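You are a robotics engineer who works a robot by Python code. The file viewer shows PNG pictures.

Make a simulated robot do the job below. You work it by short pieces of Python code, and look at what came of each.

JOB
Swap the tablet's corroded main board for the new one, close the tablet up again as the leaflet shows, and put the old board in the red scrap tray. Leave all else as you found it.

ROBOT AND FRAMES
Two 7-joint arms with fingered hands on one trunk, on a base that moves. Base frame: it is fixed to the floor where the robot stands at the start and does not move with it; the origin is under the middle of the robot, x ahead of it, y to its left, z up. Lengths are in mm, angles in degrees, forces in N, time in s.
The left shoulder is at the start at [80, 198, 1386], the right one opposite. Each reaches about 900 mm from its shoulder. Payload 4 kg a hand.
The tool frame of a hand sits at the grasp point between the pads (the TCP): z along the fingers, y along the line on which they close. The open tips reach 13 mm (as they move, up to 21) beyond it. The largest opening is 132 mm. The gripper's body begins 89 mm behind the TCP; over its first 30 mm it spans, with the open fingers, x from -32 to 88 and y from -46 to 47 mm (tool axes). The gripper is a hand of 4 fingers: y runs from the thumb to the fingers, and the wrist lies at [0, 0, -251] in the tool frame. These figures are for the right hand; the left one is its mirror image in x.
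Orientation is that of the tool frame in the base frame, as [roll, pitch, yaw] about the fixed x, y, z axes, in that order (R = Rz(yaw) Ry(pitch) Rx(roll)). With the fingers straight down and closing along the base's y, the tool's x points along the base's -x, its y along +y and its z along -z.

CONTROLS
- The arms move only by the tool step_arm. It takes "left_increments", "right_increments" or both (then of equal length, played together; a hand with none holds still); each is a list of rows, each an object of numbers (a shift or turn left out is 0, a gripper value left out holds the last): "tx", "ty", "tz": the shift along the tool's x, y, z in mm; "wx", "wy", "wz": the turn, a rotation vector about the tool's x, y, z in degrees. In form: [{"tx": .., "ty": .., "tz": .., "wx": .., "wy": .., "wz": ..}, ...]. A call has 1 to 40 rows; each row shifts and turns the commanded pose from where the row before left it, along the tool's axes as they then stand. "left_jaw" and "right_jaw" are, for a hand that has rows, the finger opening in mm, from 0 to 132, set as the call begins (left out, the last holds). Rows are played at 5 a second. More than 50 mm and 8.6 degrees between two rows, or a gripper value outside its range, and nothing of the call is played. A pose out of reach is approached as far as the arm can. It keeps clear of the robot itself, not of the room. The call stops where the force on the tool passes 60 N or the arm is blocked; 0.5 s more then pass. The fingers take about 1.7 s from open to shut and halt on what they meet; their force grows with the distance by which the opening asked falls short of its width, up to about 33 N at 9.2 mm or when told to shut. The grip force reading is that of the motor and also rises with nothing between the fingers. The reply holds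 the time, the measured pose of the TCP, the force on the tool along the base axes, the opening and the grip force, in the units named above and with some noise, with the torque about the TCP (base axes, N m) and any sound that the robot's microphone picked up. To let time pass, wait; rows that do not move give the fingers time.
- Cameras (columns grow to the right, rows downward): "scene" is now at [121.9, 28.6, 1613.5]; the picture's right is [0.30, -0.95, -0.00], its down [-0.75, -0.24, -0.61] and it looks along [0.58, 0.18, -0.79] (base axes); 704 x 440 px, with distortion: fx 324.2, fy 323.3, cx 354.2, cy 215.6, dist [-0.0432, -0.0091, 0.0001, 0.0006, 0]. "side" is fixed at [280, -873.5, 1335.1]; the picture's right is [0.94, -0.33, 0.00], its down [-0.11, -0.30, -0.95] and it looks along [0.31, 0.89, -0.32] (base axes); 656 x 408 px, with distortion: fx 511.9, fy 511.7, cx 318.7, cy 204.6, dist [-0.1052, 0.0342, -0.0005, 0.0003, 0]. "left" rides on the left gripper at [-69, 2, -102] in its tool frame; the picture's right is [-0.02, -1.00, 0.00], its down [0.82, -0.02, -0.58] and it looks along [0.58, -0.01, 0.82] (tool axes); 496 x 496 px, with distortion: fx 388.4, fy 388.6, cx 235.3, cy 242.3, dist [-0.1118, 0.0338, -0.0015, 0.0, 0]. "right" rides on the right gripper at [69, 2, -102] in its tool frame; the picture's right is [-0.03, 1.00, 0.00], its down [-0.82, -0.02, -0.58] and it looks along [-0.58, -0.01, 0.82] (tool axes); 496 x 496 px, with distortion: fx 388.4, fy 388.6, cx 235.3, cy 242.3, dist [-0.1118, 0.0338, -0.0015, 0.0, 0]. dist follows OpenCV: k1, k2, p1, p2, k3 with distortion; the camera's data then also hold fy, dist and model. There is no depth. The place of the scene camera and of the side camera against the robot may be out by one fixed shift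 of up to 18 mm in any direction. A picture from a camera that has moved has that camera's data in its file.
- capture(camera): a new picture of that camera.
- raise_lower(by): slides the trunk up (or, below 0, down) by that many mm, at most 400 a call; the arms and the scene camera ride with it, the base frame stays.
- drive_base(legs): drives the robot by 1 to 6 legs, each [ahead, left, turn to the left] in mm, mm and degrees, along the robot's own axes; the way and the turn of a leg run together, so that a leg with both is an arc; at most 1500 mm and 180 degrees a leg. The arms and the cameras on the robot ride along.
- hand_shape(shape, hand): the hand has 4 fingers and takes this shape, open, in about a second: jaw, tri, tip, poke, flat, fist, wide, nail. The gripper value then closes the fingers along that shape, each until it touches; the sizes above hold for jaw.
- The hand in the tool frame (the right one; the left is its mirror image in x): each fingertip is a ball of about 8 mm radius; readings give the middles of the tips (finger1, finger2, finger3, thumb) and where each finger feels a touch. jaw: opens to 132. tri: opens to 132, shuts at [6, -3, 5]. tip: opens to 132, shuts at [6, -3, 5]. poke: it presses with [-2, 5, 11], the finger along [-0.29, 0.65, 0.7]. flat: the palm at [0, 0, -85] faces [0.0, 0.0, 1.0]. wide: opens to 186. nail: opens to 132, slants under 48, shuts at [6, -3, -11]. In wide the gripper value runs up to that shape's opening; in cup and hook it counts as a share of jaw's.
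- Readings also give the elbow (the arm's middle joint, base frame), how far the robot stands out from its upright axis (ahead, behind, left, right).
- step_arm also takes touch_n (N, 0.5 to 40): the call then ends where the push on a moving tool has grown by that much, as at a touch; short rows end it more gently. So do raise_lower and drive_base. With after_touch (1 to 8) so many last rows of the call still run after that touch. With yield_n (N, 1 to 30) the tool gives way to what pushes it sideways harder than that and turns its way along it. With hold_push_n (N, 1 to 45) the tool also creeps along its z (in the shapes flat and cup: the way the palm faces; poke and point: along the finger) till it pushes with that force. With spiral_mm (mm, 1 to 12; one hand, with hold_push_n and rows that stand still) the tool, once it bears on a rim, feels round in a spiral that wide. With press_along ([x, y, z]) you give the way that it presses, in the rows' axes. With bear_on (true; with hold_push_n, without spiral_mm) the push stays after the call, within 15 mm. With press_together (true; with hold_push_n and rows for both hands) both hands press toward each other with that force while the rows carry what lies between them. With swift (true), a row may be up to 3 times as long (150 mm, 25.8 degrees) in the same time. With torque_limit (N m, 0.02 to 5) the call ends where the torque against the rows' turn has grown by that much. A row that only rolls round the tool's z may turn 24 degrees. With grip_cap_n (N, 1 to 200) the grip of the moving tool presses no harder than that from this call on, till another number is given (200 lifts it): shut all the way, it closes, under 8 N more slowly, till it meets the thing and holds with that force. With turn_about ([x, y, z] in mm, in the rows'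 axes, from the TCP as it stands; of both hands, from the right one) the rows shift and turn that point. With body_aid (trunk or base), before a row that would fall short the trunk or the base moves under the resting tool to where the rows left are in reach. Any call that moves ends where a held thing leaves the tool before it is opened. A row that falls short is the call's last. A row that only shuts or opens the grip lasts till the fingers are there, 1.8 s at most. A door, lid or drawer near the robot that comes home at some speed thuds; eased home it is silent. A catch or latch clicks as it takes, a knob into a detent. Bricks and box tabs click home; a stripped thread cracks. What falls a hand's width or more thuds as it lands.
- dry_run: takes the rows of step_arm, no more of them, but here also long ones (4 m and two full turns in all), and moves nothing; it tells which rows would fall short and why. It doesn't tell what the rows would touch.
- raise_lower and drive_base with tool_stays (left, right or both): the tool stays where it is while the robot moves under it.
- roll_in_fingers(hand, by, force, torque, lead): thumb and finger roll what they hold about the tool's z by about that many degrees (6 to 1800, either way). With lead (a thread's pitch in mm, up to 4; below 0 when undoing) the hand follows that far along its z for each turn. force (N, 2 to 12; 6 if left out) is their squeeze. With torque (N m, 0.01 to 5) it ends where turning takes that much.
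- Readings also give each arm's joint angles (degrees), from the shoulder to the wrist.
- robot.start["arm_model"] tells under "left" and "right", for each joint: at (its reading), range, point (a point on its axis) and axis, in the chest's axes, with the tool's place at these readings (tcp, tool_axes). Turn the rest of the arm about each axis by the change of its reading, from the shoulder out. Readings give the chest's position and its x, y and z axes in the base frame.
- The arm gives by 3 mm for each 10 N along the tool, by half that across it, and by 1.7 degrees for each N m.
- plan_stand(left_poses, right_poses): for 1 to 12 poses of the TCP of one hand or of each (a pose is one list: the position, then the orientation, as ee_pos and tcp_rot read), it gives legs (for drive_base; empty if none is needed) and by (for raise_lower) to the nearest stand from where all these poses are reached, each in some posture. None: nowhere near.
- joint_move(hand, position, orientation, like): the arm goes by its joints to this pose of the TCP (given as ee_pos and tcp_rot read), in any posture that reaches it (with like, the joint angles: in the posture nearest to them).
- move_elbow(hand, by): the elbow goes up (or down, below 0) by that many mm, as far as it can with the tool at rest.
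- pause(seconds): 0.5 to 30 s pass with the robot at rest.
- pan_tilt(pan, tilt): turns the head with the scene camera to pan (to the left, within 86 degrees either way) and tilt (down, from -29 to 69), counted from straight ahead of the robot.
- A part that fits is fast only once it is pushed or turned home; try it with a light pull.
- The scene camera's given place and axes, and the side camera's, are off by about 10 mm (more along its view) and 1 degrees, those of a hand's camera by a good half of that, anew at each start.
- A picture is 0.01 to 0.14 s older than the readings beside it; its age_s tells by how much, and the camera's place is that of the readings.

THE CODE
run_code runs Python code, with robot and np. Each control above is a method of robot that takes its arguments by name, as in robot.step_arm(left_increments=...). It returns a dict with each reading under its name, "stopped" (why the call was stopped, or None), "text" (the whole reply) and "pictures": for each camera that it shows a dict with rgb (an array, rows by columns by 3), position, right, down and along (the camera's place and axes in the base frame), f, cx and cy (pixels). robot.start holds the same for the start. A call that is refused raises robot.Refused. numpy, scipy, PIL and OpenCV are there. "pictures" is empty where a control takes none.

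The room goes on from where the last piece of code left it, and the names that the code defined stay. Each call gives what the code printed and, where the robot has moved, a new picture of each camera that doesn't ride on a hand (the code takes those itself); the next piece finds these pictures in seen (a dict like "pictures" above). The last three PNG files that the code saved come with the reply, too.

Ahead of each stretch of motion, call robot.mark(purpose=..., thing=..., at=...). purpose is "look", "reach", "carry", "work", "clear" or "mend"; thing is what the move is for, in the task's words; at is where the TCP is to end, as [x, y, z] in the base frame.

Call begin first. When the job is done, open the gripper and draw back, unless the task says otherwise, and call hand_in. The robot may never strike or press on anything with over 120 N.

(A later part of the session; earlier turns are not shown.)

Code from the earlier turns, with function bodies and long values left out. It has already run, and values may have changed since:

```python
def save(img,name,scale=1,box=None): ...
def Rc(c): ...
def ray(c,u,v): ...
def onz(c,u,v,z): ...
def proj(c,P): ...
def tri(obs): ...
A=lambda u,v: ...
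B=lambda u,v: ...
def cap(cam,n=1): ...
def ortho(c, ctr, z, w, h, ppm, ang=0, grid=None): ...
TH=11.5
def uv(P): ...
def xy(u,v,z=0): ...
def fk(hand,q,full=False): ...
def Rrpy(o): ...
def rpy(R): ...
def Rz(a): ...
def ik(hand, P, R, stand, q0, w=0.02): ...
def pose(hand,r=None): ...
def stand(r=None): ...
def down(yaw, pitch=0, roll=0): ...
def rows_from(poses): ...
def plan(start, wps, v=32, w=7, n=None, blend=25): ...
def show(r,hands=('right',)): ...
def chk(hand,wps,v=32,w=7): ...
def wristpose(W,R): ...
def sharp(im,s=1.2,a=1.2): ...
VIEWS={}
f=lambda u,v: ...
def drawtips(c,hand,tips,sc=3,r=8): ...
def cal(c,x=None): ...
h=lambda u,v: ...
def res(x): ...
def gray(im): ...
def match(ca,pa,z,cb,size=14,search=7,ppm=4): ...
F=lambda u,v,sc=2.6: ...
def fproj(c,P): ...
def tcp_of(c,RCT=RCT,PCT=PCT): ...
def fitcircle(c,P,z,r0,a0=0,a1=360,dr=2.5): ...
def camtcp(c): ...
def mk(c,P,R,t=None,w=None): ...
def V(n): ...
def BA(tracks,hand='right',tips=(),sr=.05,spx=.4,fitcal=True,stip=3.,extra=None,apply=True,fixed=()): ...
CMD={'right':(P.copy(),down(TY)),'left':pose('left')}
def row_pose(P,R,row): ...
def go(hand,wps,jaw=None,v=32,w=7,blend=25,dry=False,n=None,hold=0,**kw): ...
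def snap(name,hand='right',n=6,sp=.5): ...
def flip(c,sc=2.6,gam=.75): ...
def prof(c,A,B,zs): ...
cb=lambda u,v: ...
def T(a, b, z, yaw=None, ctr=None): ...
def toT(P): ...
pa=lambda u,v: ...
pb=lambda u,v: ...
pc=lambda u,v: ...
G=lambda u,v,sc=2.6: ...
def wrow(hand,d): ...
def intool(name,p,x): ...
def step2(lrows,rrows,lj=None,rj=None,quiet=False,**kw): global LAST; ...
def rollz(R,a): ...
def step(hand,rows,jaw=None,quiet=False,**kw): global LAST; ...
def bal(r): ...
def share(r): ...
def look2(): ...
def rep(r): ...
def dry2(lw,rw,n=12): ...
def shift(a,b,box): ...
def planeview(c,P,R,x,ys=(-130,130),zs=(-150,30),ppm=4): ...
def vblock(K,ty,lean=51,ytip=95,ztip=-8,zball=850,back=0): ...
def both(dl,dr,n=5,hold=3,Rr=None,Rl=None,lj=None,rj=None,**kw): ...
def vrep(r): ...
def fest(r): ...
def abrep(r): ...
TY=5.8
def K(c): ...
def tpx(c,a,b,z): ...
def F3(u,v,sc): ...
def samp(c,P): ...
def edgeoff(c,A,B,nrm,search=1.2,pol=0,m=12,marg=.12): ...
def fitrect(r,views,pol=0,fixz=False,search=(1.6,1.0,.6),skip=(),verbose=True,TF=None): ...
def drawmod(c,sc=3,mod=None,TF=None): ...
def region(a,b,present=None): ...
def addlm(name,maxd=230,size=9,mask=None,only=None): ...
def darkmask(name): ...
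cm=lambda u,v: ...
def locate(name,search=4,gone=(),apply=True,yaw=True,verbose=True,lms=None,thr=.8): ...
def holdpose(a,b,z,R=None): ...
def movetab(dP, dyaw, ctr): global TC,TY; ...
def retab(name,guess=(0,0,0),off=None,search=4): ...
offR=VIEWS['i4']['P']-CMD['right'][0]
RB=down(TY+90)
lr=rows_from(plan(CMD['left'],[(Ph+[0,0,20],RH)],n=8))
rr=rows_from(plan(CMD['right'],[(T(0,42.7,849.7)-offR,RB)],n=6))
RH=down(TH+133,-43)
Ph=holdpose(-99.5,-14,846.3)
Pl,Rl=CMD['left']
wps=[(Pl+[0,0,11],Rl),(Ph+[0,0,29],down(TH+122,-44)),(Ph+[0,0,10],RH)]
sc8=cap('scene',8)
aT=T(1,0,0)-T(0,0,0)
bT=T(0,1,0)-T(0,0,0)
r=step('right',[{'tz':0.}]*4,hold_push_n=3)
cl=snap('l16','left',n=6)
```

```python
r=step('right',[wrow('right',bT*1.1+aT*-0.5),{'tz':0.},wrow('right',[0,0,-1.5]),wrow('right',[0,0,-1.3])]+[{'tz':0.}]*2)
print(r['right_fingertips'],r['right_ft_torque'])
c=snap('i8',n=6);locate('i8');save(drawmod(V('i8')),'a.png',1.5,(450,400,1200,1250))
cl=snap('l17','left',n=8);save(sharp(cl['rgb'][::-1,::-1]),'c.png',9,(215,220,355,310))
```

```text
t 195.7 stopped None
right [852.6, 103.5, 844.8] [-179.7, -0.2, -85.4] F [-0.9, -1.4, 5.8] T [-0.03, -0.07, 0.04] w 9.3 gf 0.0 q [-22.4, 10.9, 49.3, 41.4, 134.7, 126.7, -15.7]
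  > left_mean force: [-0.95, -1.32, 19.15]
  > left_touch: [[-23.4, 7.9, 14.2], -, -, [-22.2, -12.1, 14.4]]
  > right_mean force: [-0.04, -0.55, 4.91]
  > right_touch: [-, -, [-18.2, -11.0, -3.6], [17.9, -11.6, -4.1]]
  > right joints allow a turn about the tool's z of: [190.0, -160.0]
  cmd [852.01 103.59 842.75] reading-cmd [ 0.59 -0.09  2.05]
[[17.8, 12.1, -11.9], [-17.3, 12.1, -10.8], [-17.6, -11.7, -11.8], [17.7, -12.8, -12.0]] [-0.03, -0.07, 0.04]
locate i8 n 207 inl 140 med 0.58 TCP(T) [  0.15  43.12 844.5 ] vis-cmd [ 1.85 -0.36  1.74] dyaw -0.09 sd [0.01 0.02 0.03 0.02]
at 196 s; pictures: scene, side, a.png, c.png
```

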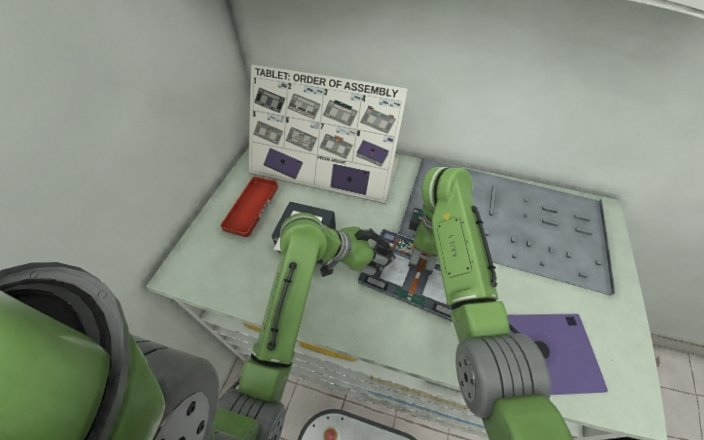

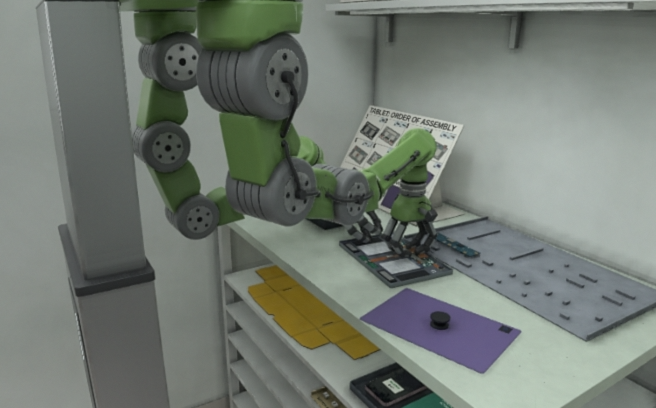

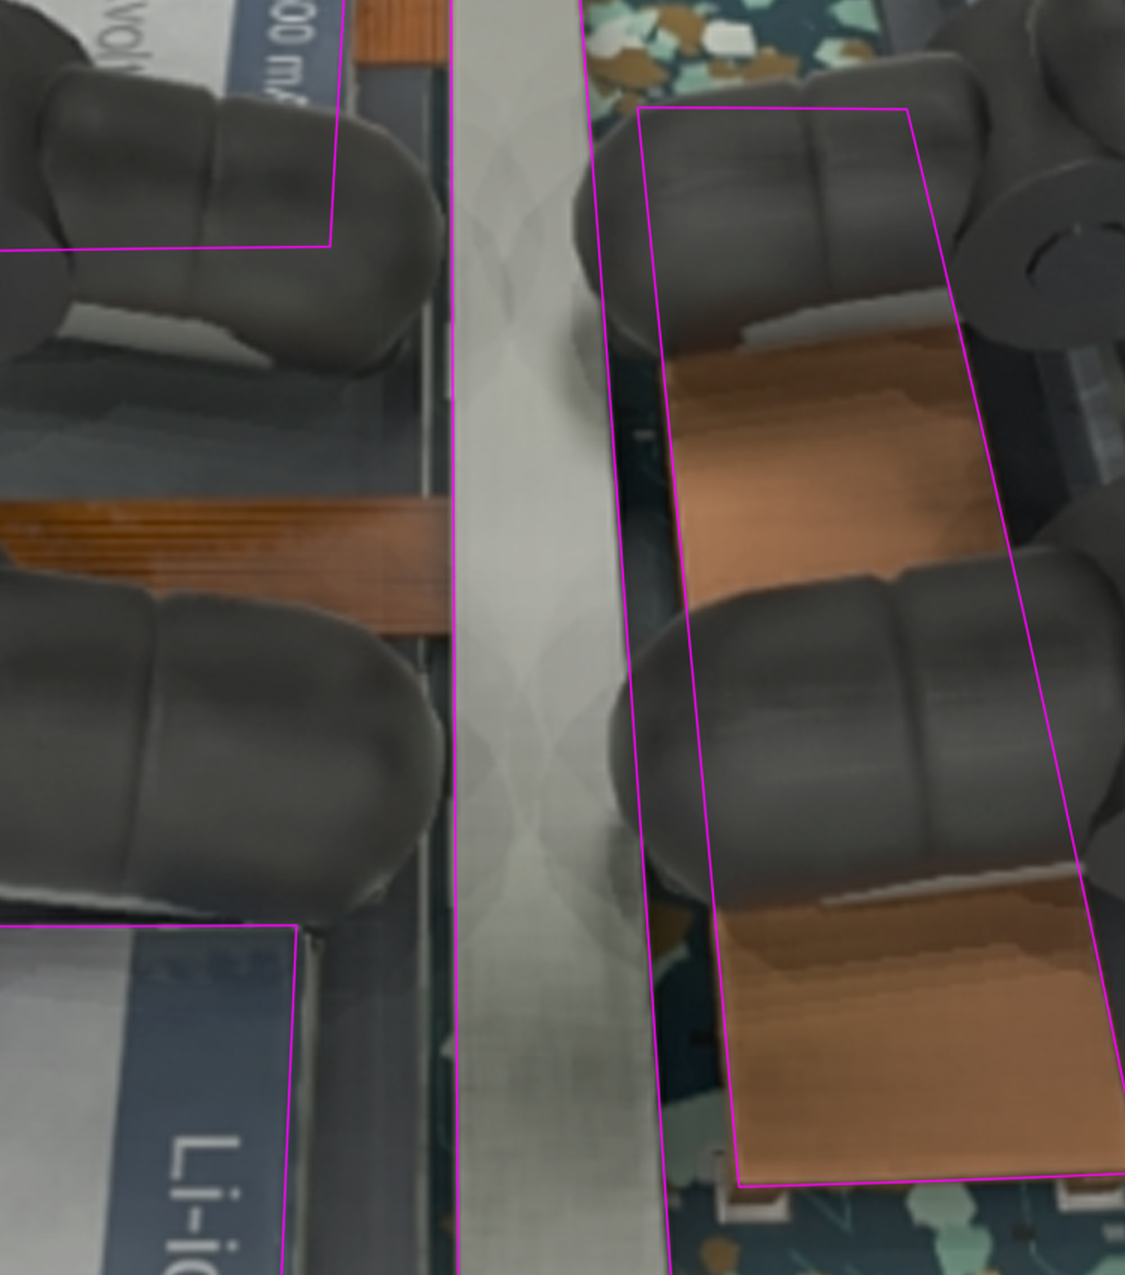

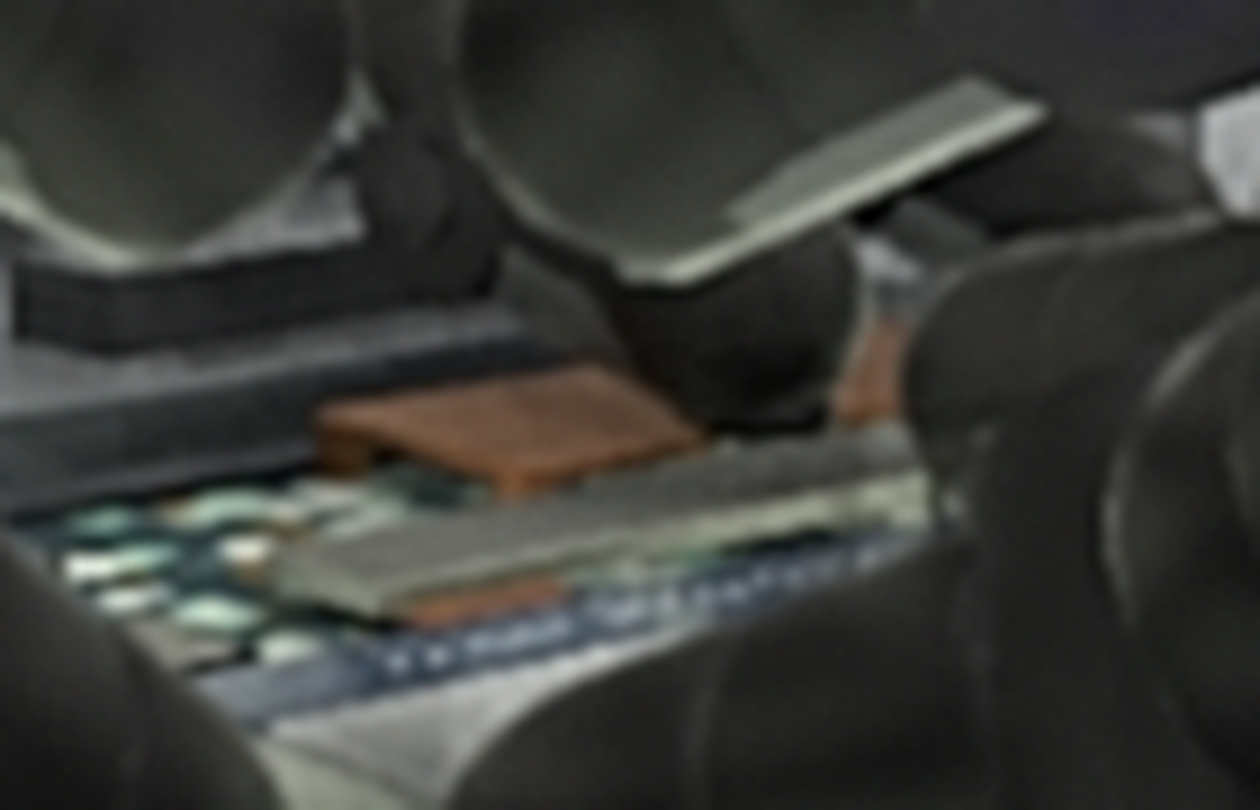

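```python
robot.mark(purpose='work',thing='steel bracket',at=list(T(0,43,852)))
def snd(r):
    for l in r['text'].split('\n'):
        if any(w in l for w in('sound','click','thud','heard','crack','left the','slipp')): print('  >>',l)
r=step('right',[{'tz':0.}]*2,jaw=0,grip_cap_n=8)
print(r['right_fingertips']);snd(r)
c=snap('br_grip',n=4);locate('br_grip');a1=drawmod(V('br_grip'))[400:1250,450:1200]
for i in range(3):
    r=step('right',[wrow('right',[0,0,1.5 if i else 2.5])]+[{'tz':0.}]*2,quiet=True);snd(r)
    print(i,r['right_ee_pos'],r['right_mean force'],r['right_grip_width'],r['right_grip_force'],r.get('right_touch'),r['left_mean force'])
    if i and r['right_mean force'][2]>-1:break
c=snap('i9',n=4);locate('i9',gone=('bracket',));save(np.hstack([a1,drawmod(V('i9'))[400:1250,450:1200]]),'a.png')
cl=snap('l18','left',n=8);save(sharp(cl['rgb'][::-1,::-1]),'c.png',9,(215,220,355,310))
```

```text
t 196.6 stopped None
right [852.5, 103.8, 845.1] [-179.7, -0.3, -85.5] F [-1.4, -0.9, 4.8] T [-0.09, -0.02, 0.0] w 0.2 gf 7.5 q [-22.4, 10.9, 49.4, 41.3, 134.7, 126.8, -15.8]
  > left_mean force: [-0.69, -0.97, 18.86]
  > left_touch: [[-23.6, 7.7, 14.6], -, -, [-22.6, -12.0, 14.2]]
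  > right_mean force: [0.01, -0.75, 5.65]
  > right_touch: [-, -, [-18.1, -1.4, -6.8], -]
  > right joints allow a turn about the tool's z of: [190.0, -160.0]
  cmd [852.01 103.59 842.75] reading-cmd [0.49 0.21 2.35]
[[18.3, 6.4, -9.9], [-18.4, 9.9, -9.8], [-18.6, -5.2, -11.8], [18.2, -6.1, -10.6]]
locate br_grip n 206 inl 135 med 0.65 TCP(T) [ -0.15  43.11 844.96] vis-cmd [ 1.8  -0.07  2.21] dyaw -0.06 sd [0.01 0.02 0.03 0.02]
0 [850.4, 103.9, 843.8] [-4.51, -0.91, 0.66] 0.2 7.9 None [-0.47, -0.21, 18.51]
1 [853.7, 103.4, 844.9] [-0.09, 0.08, -0.34] 0.2 7.9 None [-1.52, -0.13, 19.57]
locate i9 n 196 inl 129 med 0.64 TCP(T) [ -0.29  43.54 845.71] vis-cmd [ 2.23  0.11 -1.05] dyaw -0.02 sd [0.02 0.02 0.03 0.02]
at 199 s; pictures: scene, side, a.png, c.png
```

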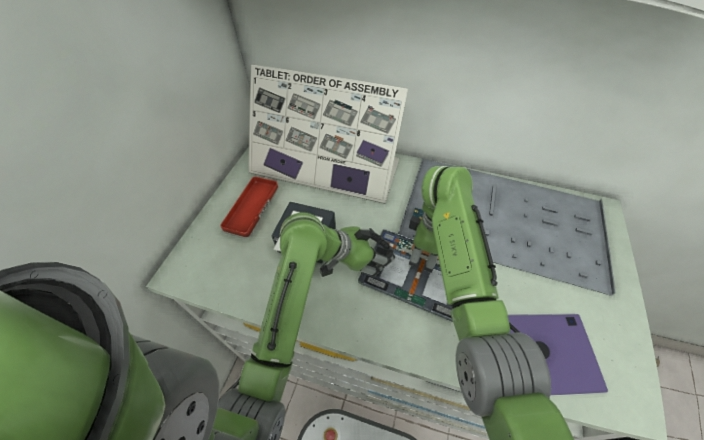

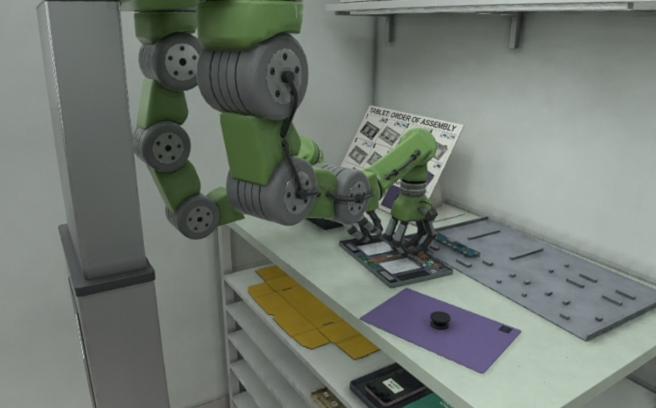

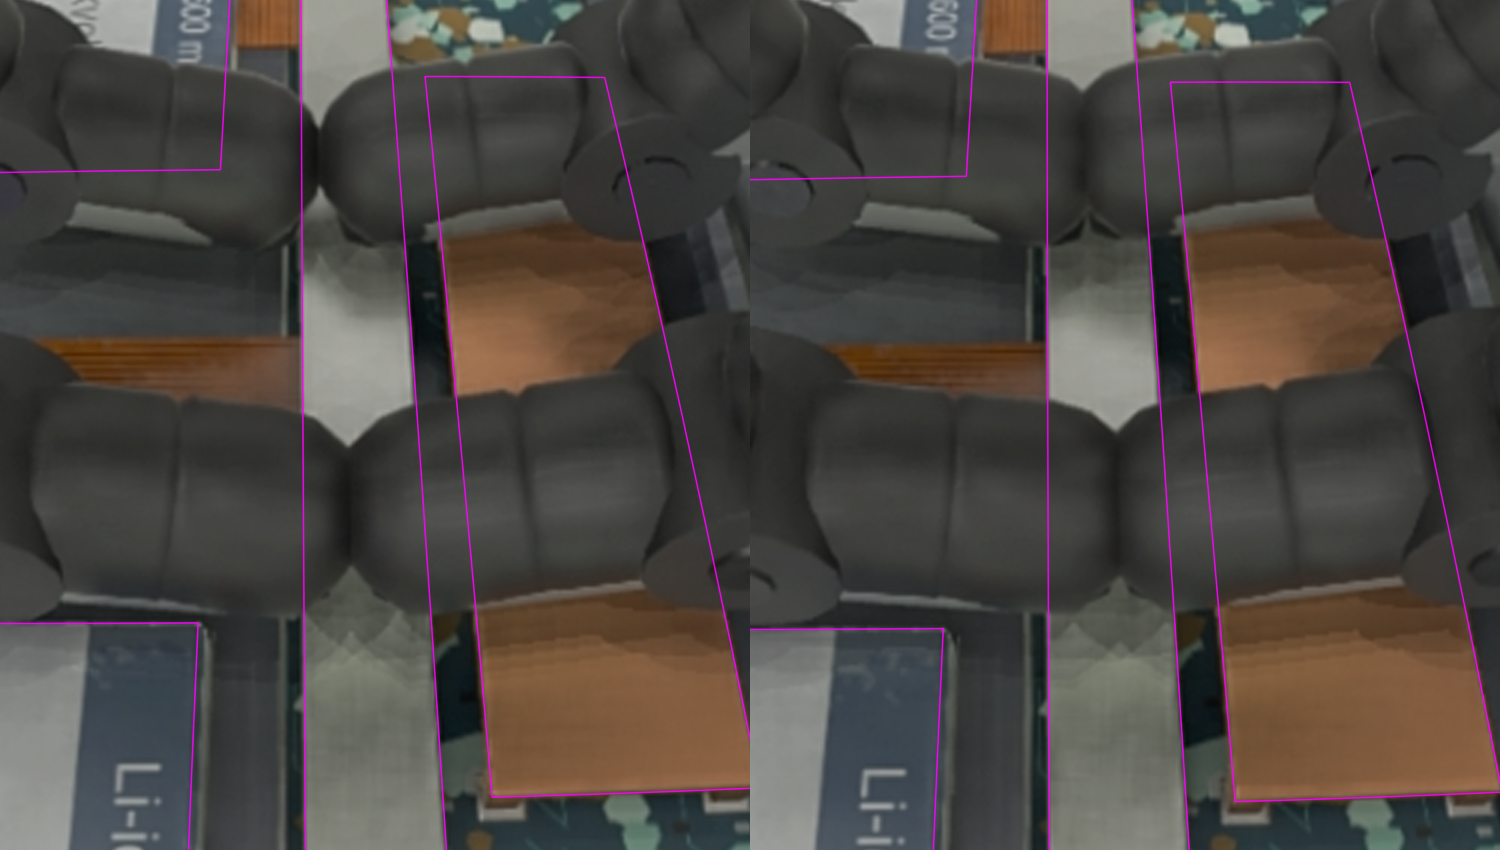

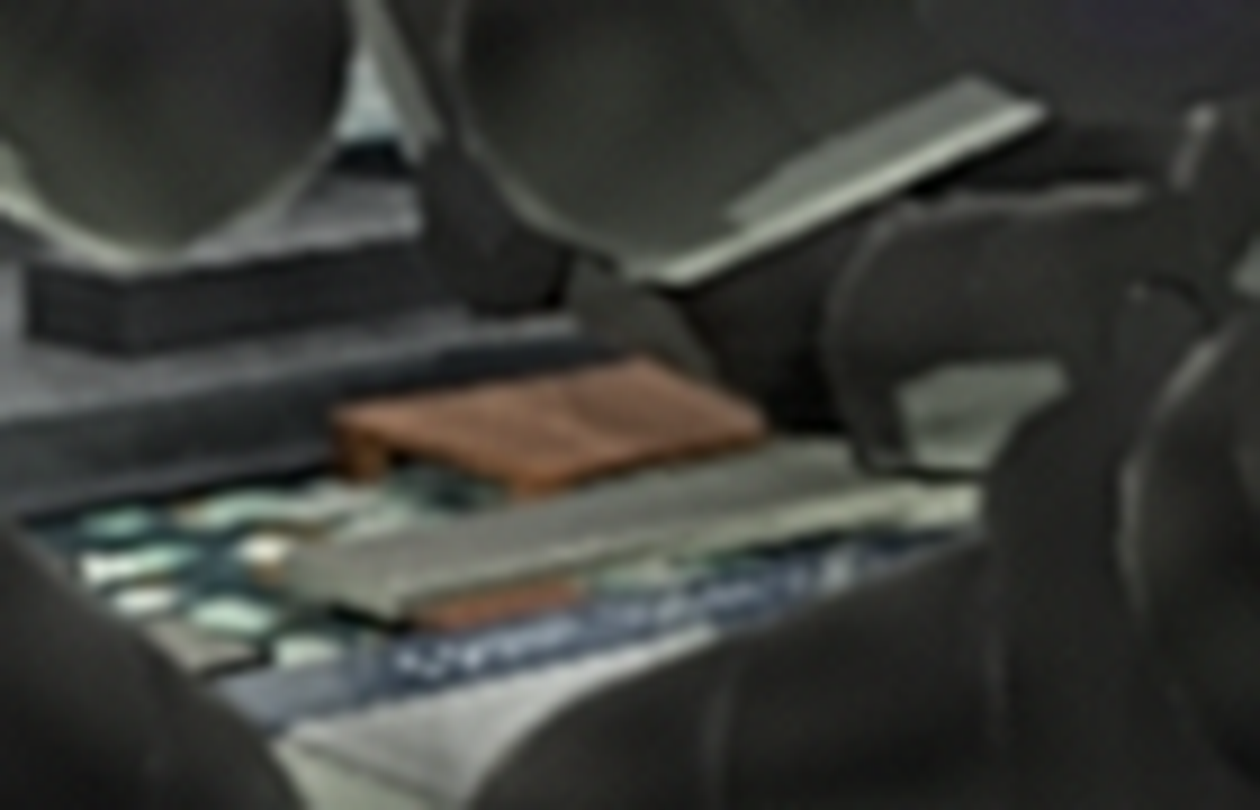

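```python
offR=VIEWS['i9']['P']-CMD['right'][0];offR[2]=-0.4;print(offR)
NC=np.array([23.2,0,-3.4])
def nailpose(a,b,z,yaw=90,pitch=22,roll=0):
    R=down(TY+yaw,pitch,roll);return T(a,b,z)-R@NC,R
def nailpos(name):
    v=VIEWS[name];return toT(v['P']+v['R']@NC)
robot.mark(purpose='mend',thing='steel bracket',at=list(nailpose(3.3,42.8,851)[0]))
P,R=nailpose(3.3,42.8,851.5)
wps=[(CMD['right'][0]+[0,0,6],CMD['right'][1]),(P-offR+[0,0,3],down(TY+90,18)),(P-offR,R)]
print(go('right',wps,dry=True,n=7))
r=go('right',wps,jaw=8.5,n=7,blend=3,grip_cap_n=8)
c=snap('i10',n=6);VIEWS['i10']['P']+=offR;locate('i10');print(nailpos('i10'));save(drawmod(V('i10')),'a.png')
cl=snap('l19','left',n=8);save(sharp(cl['rgb'][::-1,::-1]),'c.png',8,(215,200,375,310))
```

```text
[ 2.23  0.11 -0.4 ]
7 rows: every row is in reach
True
t 200.5 stopped None
right [851.0, 122.7, 856.4] [179.7, 22.1, -85.5] F [0.4, 0.8, 0.3] T [0.02, 0.0, -0.01] w 7.2 gf 0.0 q [-14.2, 4.4, 47.3, 53.6, 160.3, 119.4, -15.5]
  > left_touch: [[-23.1, 8.2, 13.3], -, -, [-23.0, -12.0, 15.7]]
  > right joints allow a turn about the tool's z of: [190.0, -160.0]
  cmd [849.75 122.67 857.44] reading-cmd [ 1.25  0.03 -1.04]
locate i10 n 65 inl 49 med 0.57 TCP(T) [-20.41  42.87 856.45] vis-cmd [ 2.23  1.04 -0.99] dyaw 0.01 sd [0.04 0.13 0.08 0.04]
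[  2.35  42.88 850.83]
at 201 s; pictures: scene, side, a.png, c.png
```

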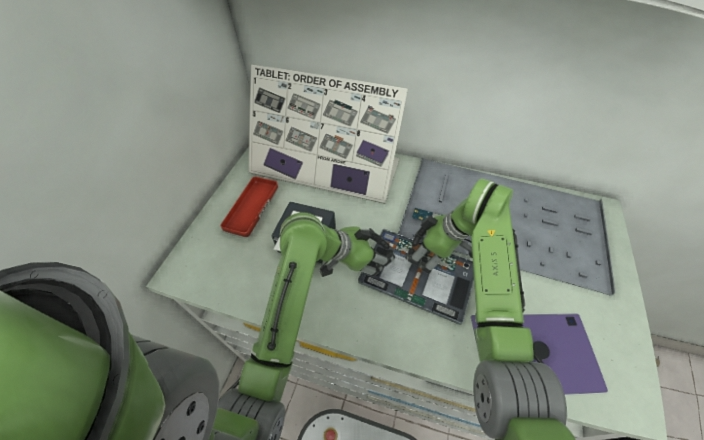

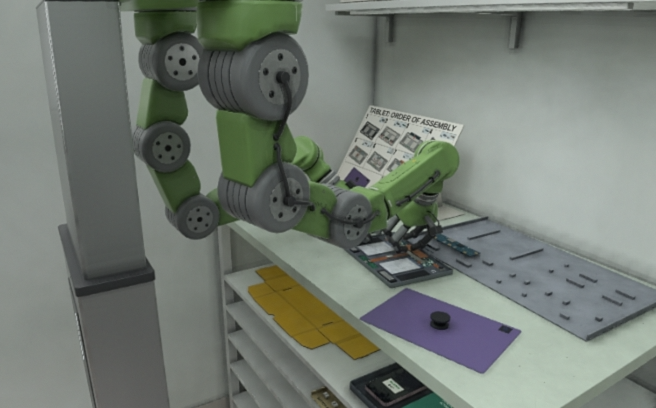

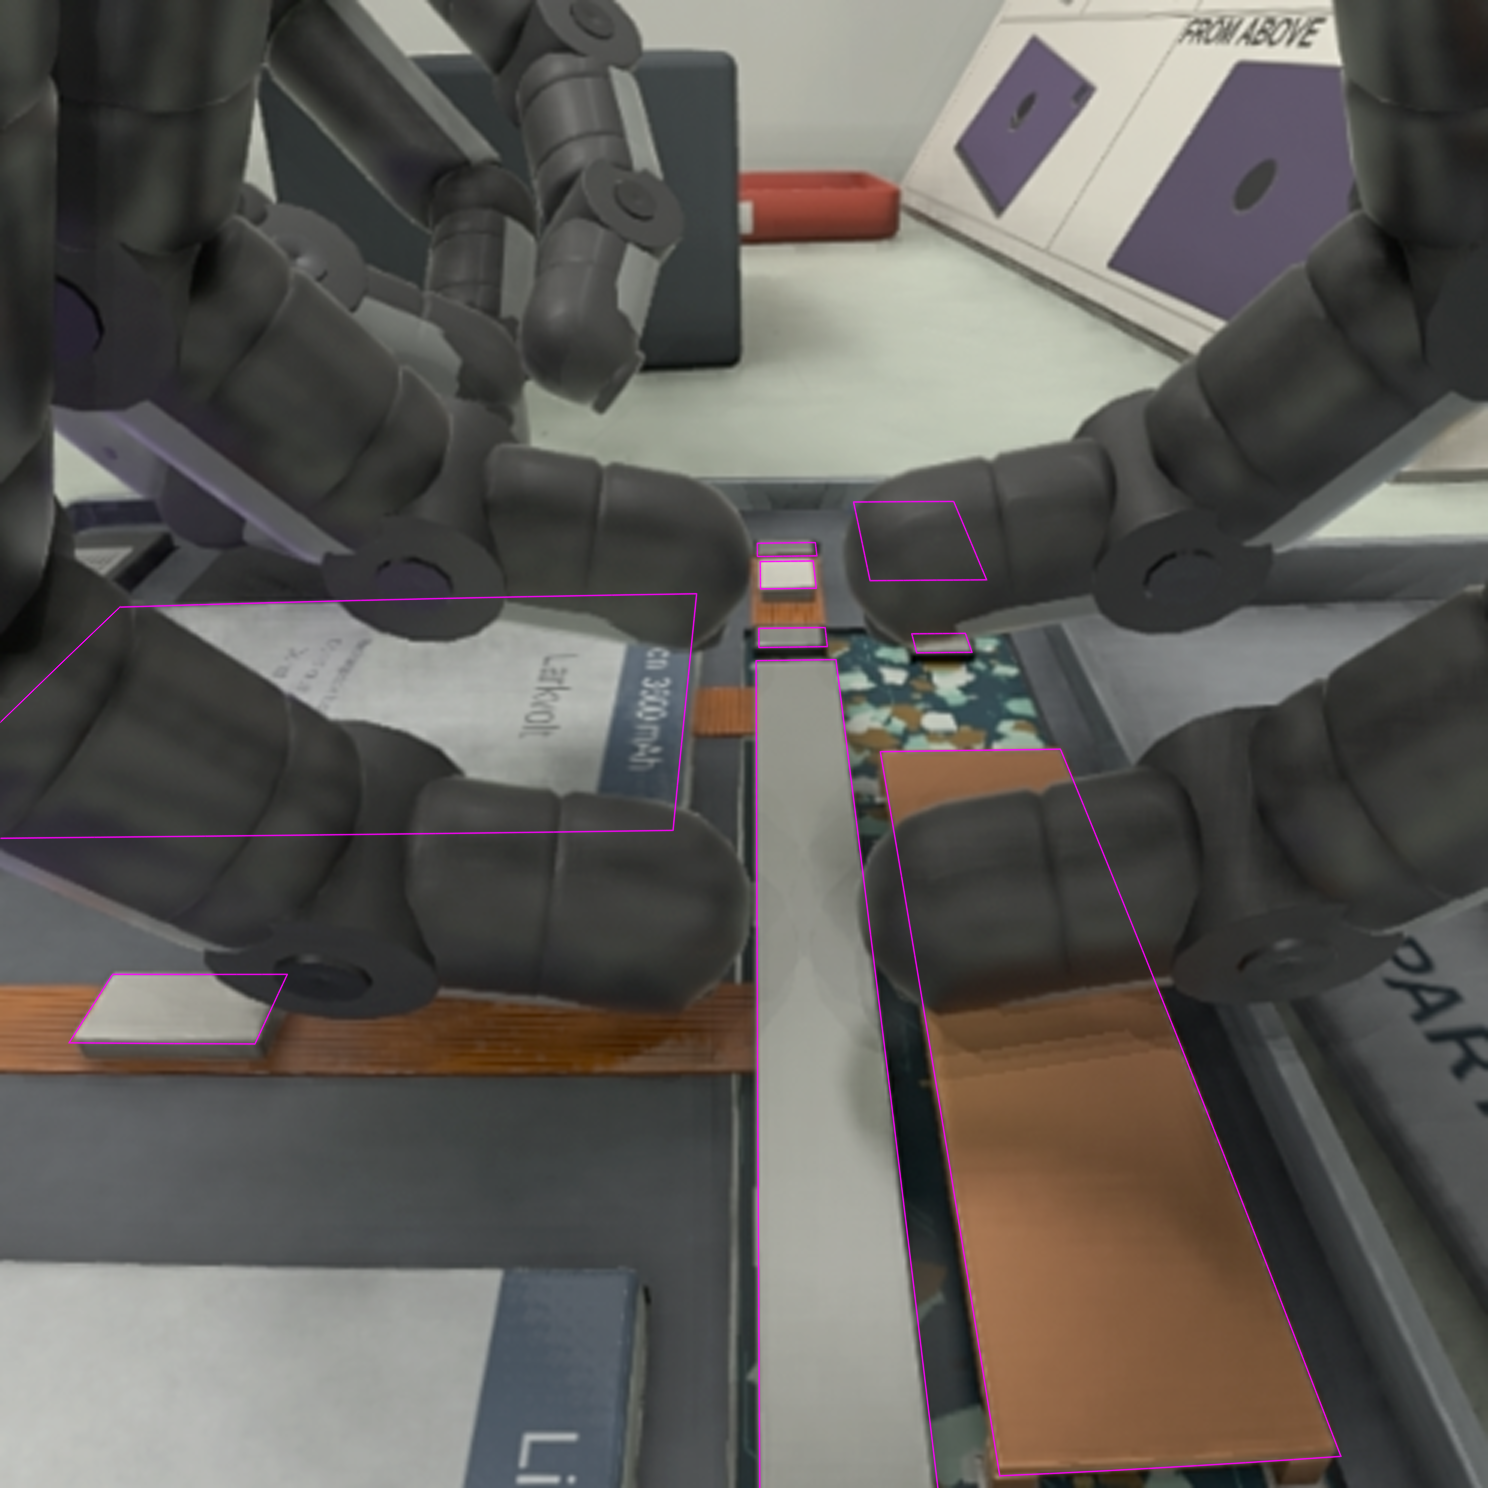

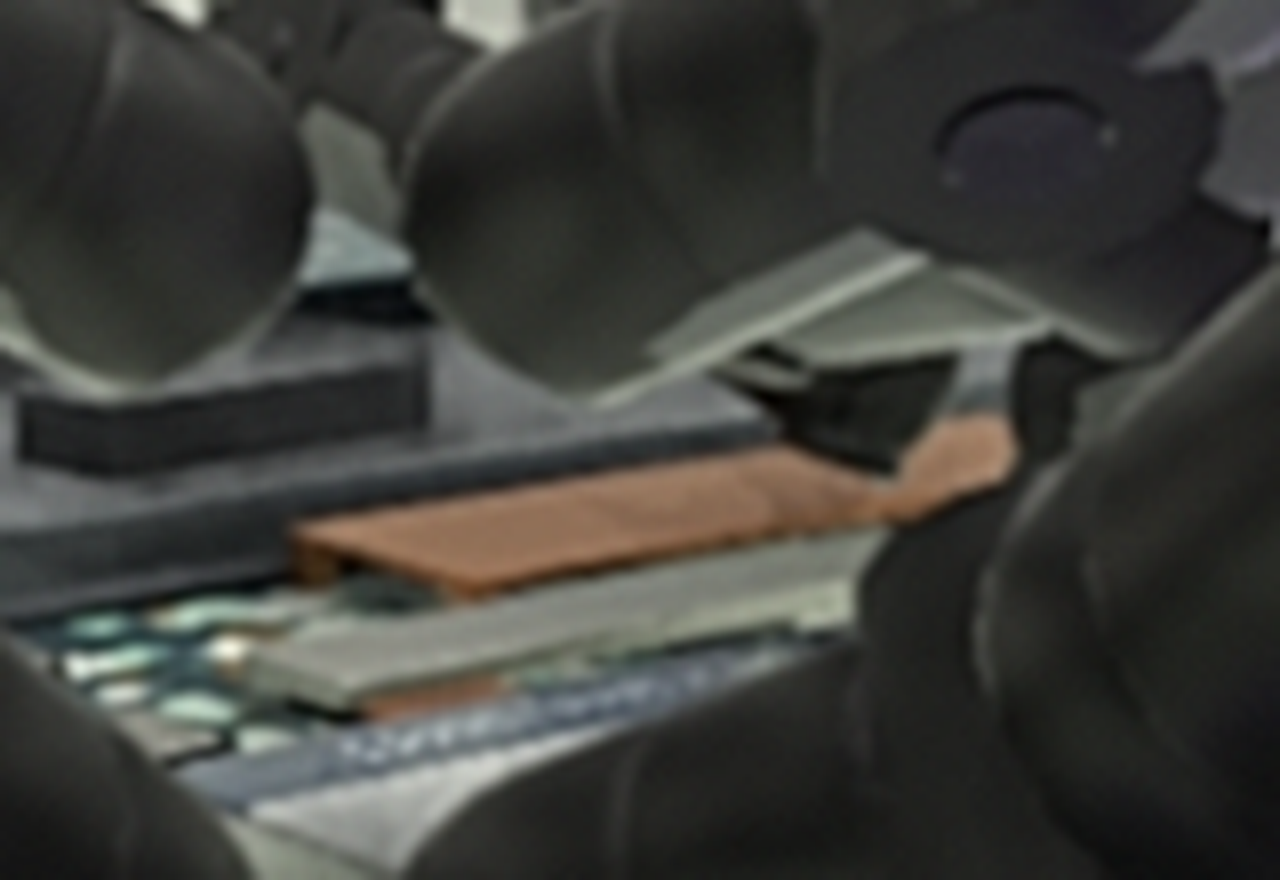

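```python
import inspect
snap('j0','right',3)
VIEWS['j0']['P']=VIEWS['j0']['P']+offR
locate('j0',search=3)
print(nailpos('j0'))
save(drawmod(V('j0'),2),'a.png')
c=cap('scene');save(c['rgb'],'b.png',2)
print(list(VIEWS.keys()))
```

```text
locate j0 n 65 inl 49 med 0.57 TCP(T) [-20.41  42.87 856.45] vis-cmd [ 2.23  1.04 -0.99] dyaw 0.01 sd [0.04 0.13 0.08 0.04]
[  2.35  42.88 850.83]
['r1', 'leaf', 'r0', 'r2', 'r3', 'r4', 'r5', 'cov_grip', 'r6', 'l1', 'l2', 'l3', 'r7', 'l4', 'r8', 'l5', 'r9', 'l6', 'r10', 'l7', 'r11', 'l8', 'r12', 'r13', 'r14', 'r15', 'r16', 'l9', 'l10', 'r17', 'cov_park', 'i1', 'l11', 'i2', 'i3', 'l12', 'i4', 'l13', 'i5', 'i6', 'l14', 'l15', 'i7', 'l16', 'i8', 'l17', 'br_grip', 'i9', 'l18', 'i10', 'l19', 'j0']
at 201 s; pictures: a.png, b.png
```

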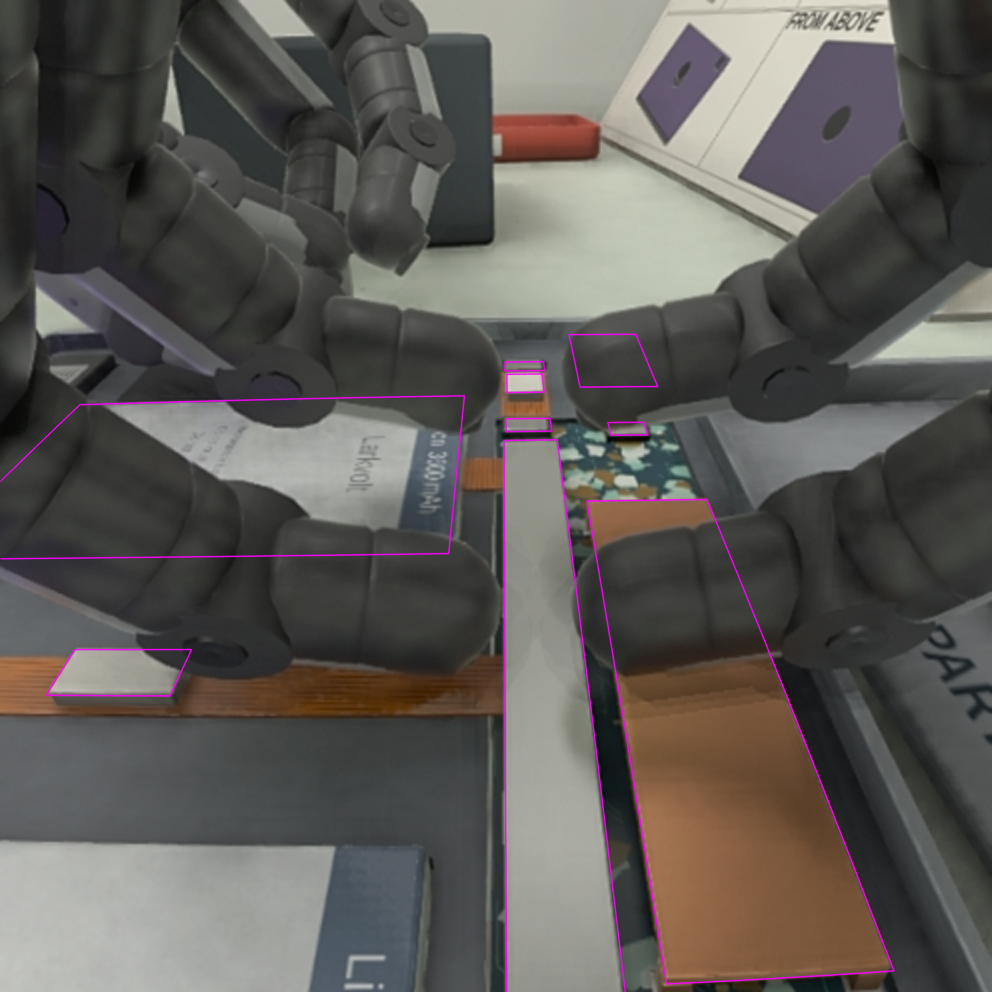

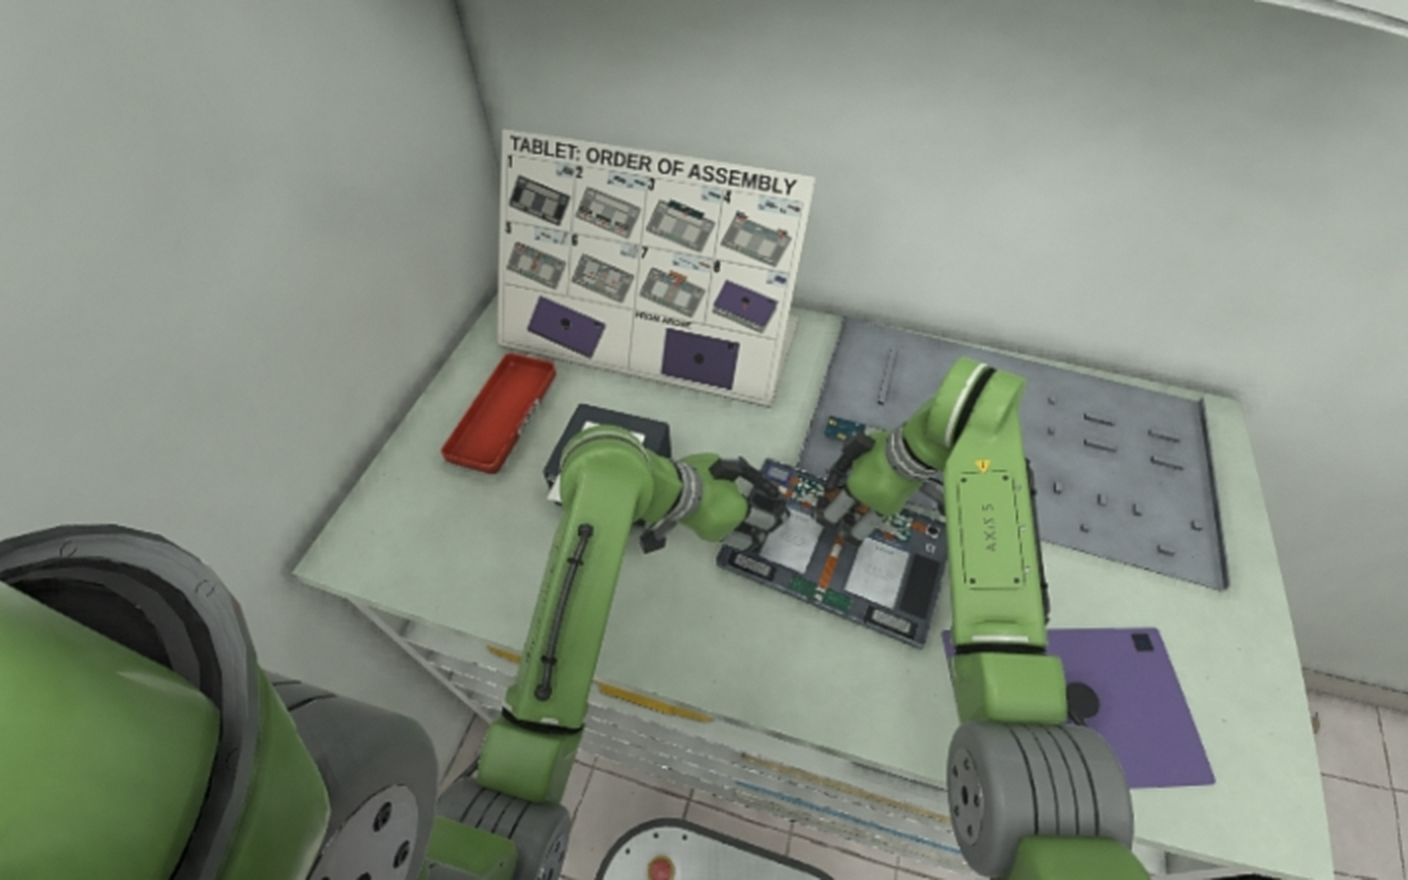

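```python
save(flip(V('leaf'),3,.8),'a.png')
save(flip(V('i1'),3,.8),'b.png')
c=cap('scene',8);SC0=c
save(ortho(c,xy(1030,-270,846),846,640,400,2.2,ang=TH,grid=50),'c.png')
```

```text
Traceback (most recent call last):
  File "code111", line 1, in <module>
    save(flip(V('leaf'),3,.8),'a.png')
              ~^^^^^^^^
  File "code23", line 14, in V
    c=VIEWS[n];return mk(c,c['P'],c['R'])
                           ~^^^^^
KeyError: 'P'
at 201 s; pictures: none, as the robot has not moved
```

```python
save(VIEWS['leaf']['rgb'][::-1,::-1].copy(),'a.png',2.5)
save(flip(V('i1'),3,.8),'b.png')
c=cap('scene',8);SC0=c
save(ortho(c,xy(1030,-270,846),846,640,400,2.2,ang=TH,grid=50),'c.png')
```

```text
at 201 s; pictures: a.png, b.png, c.png
```

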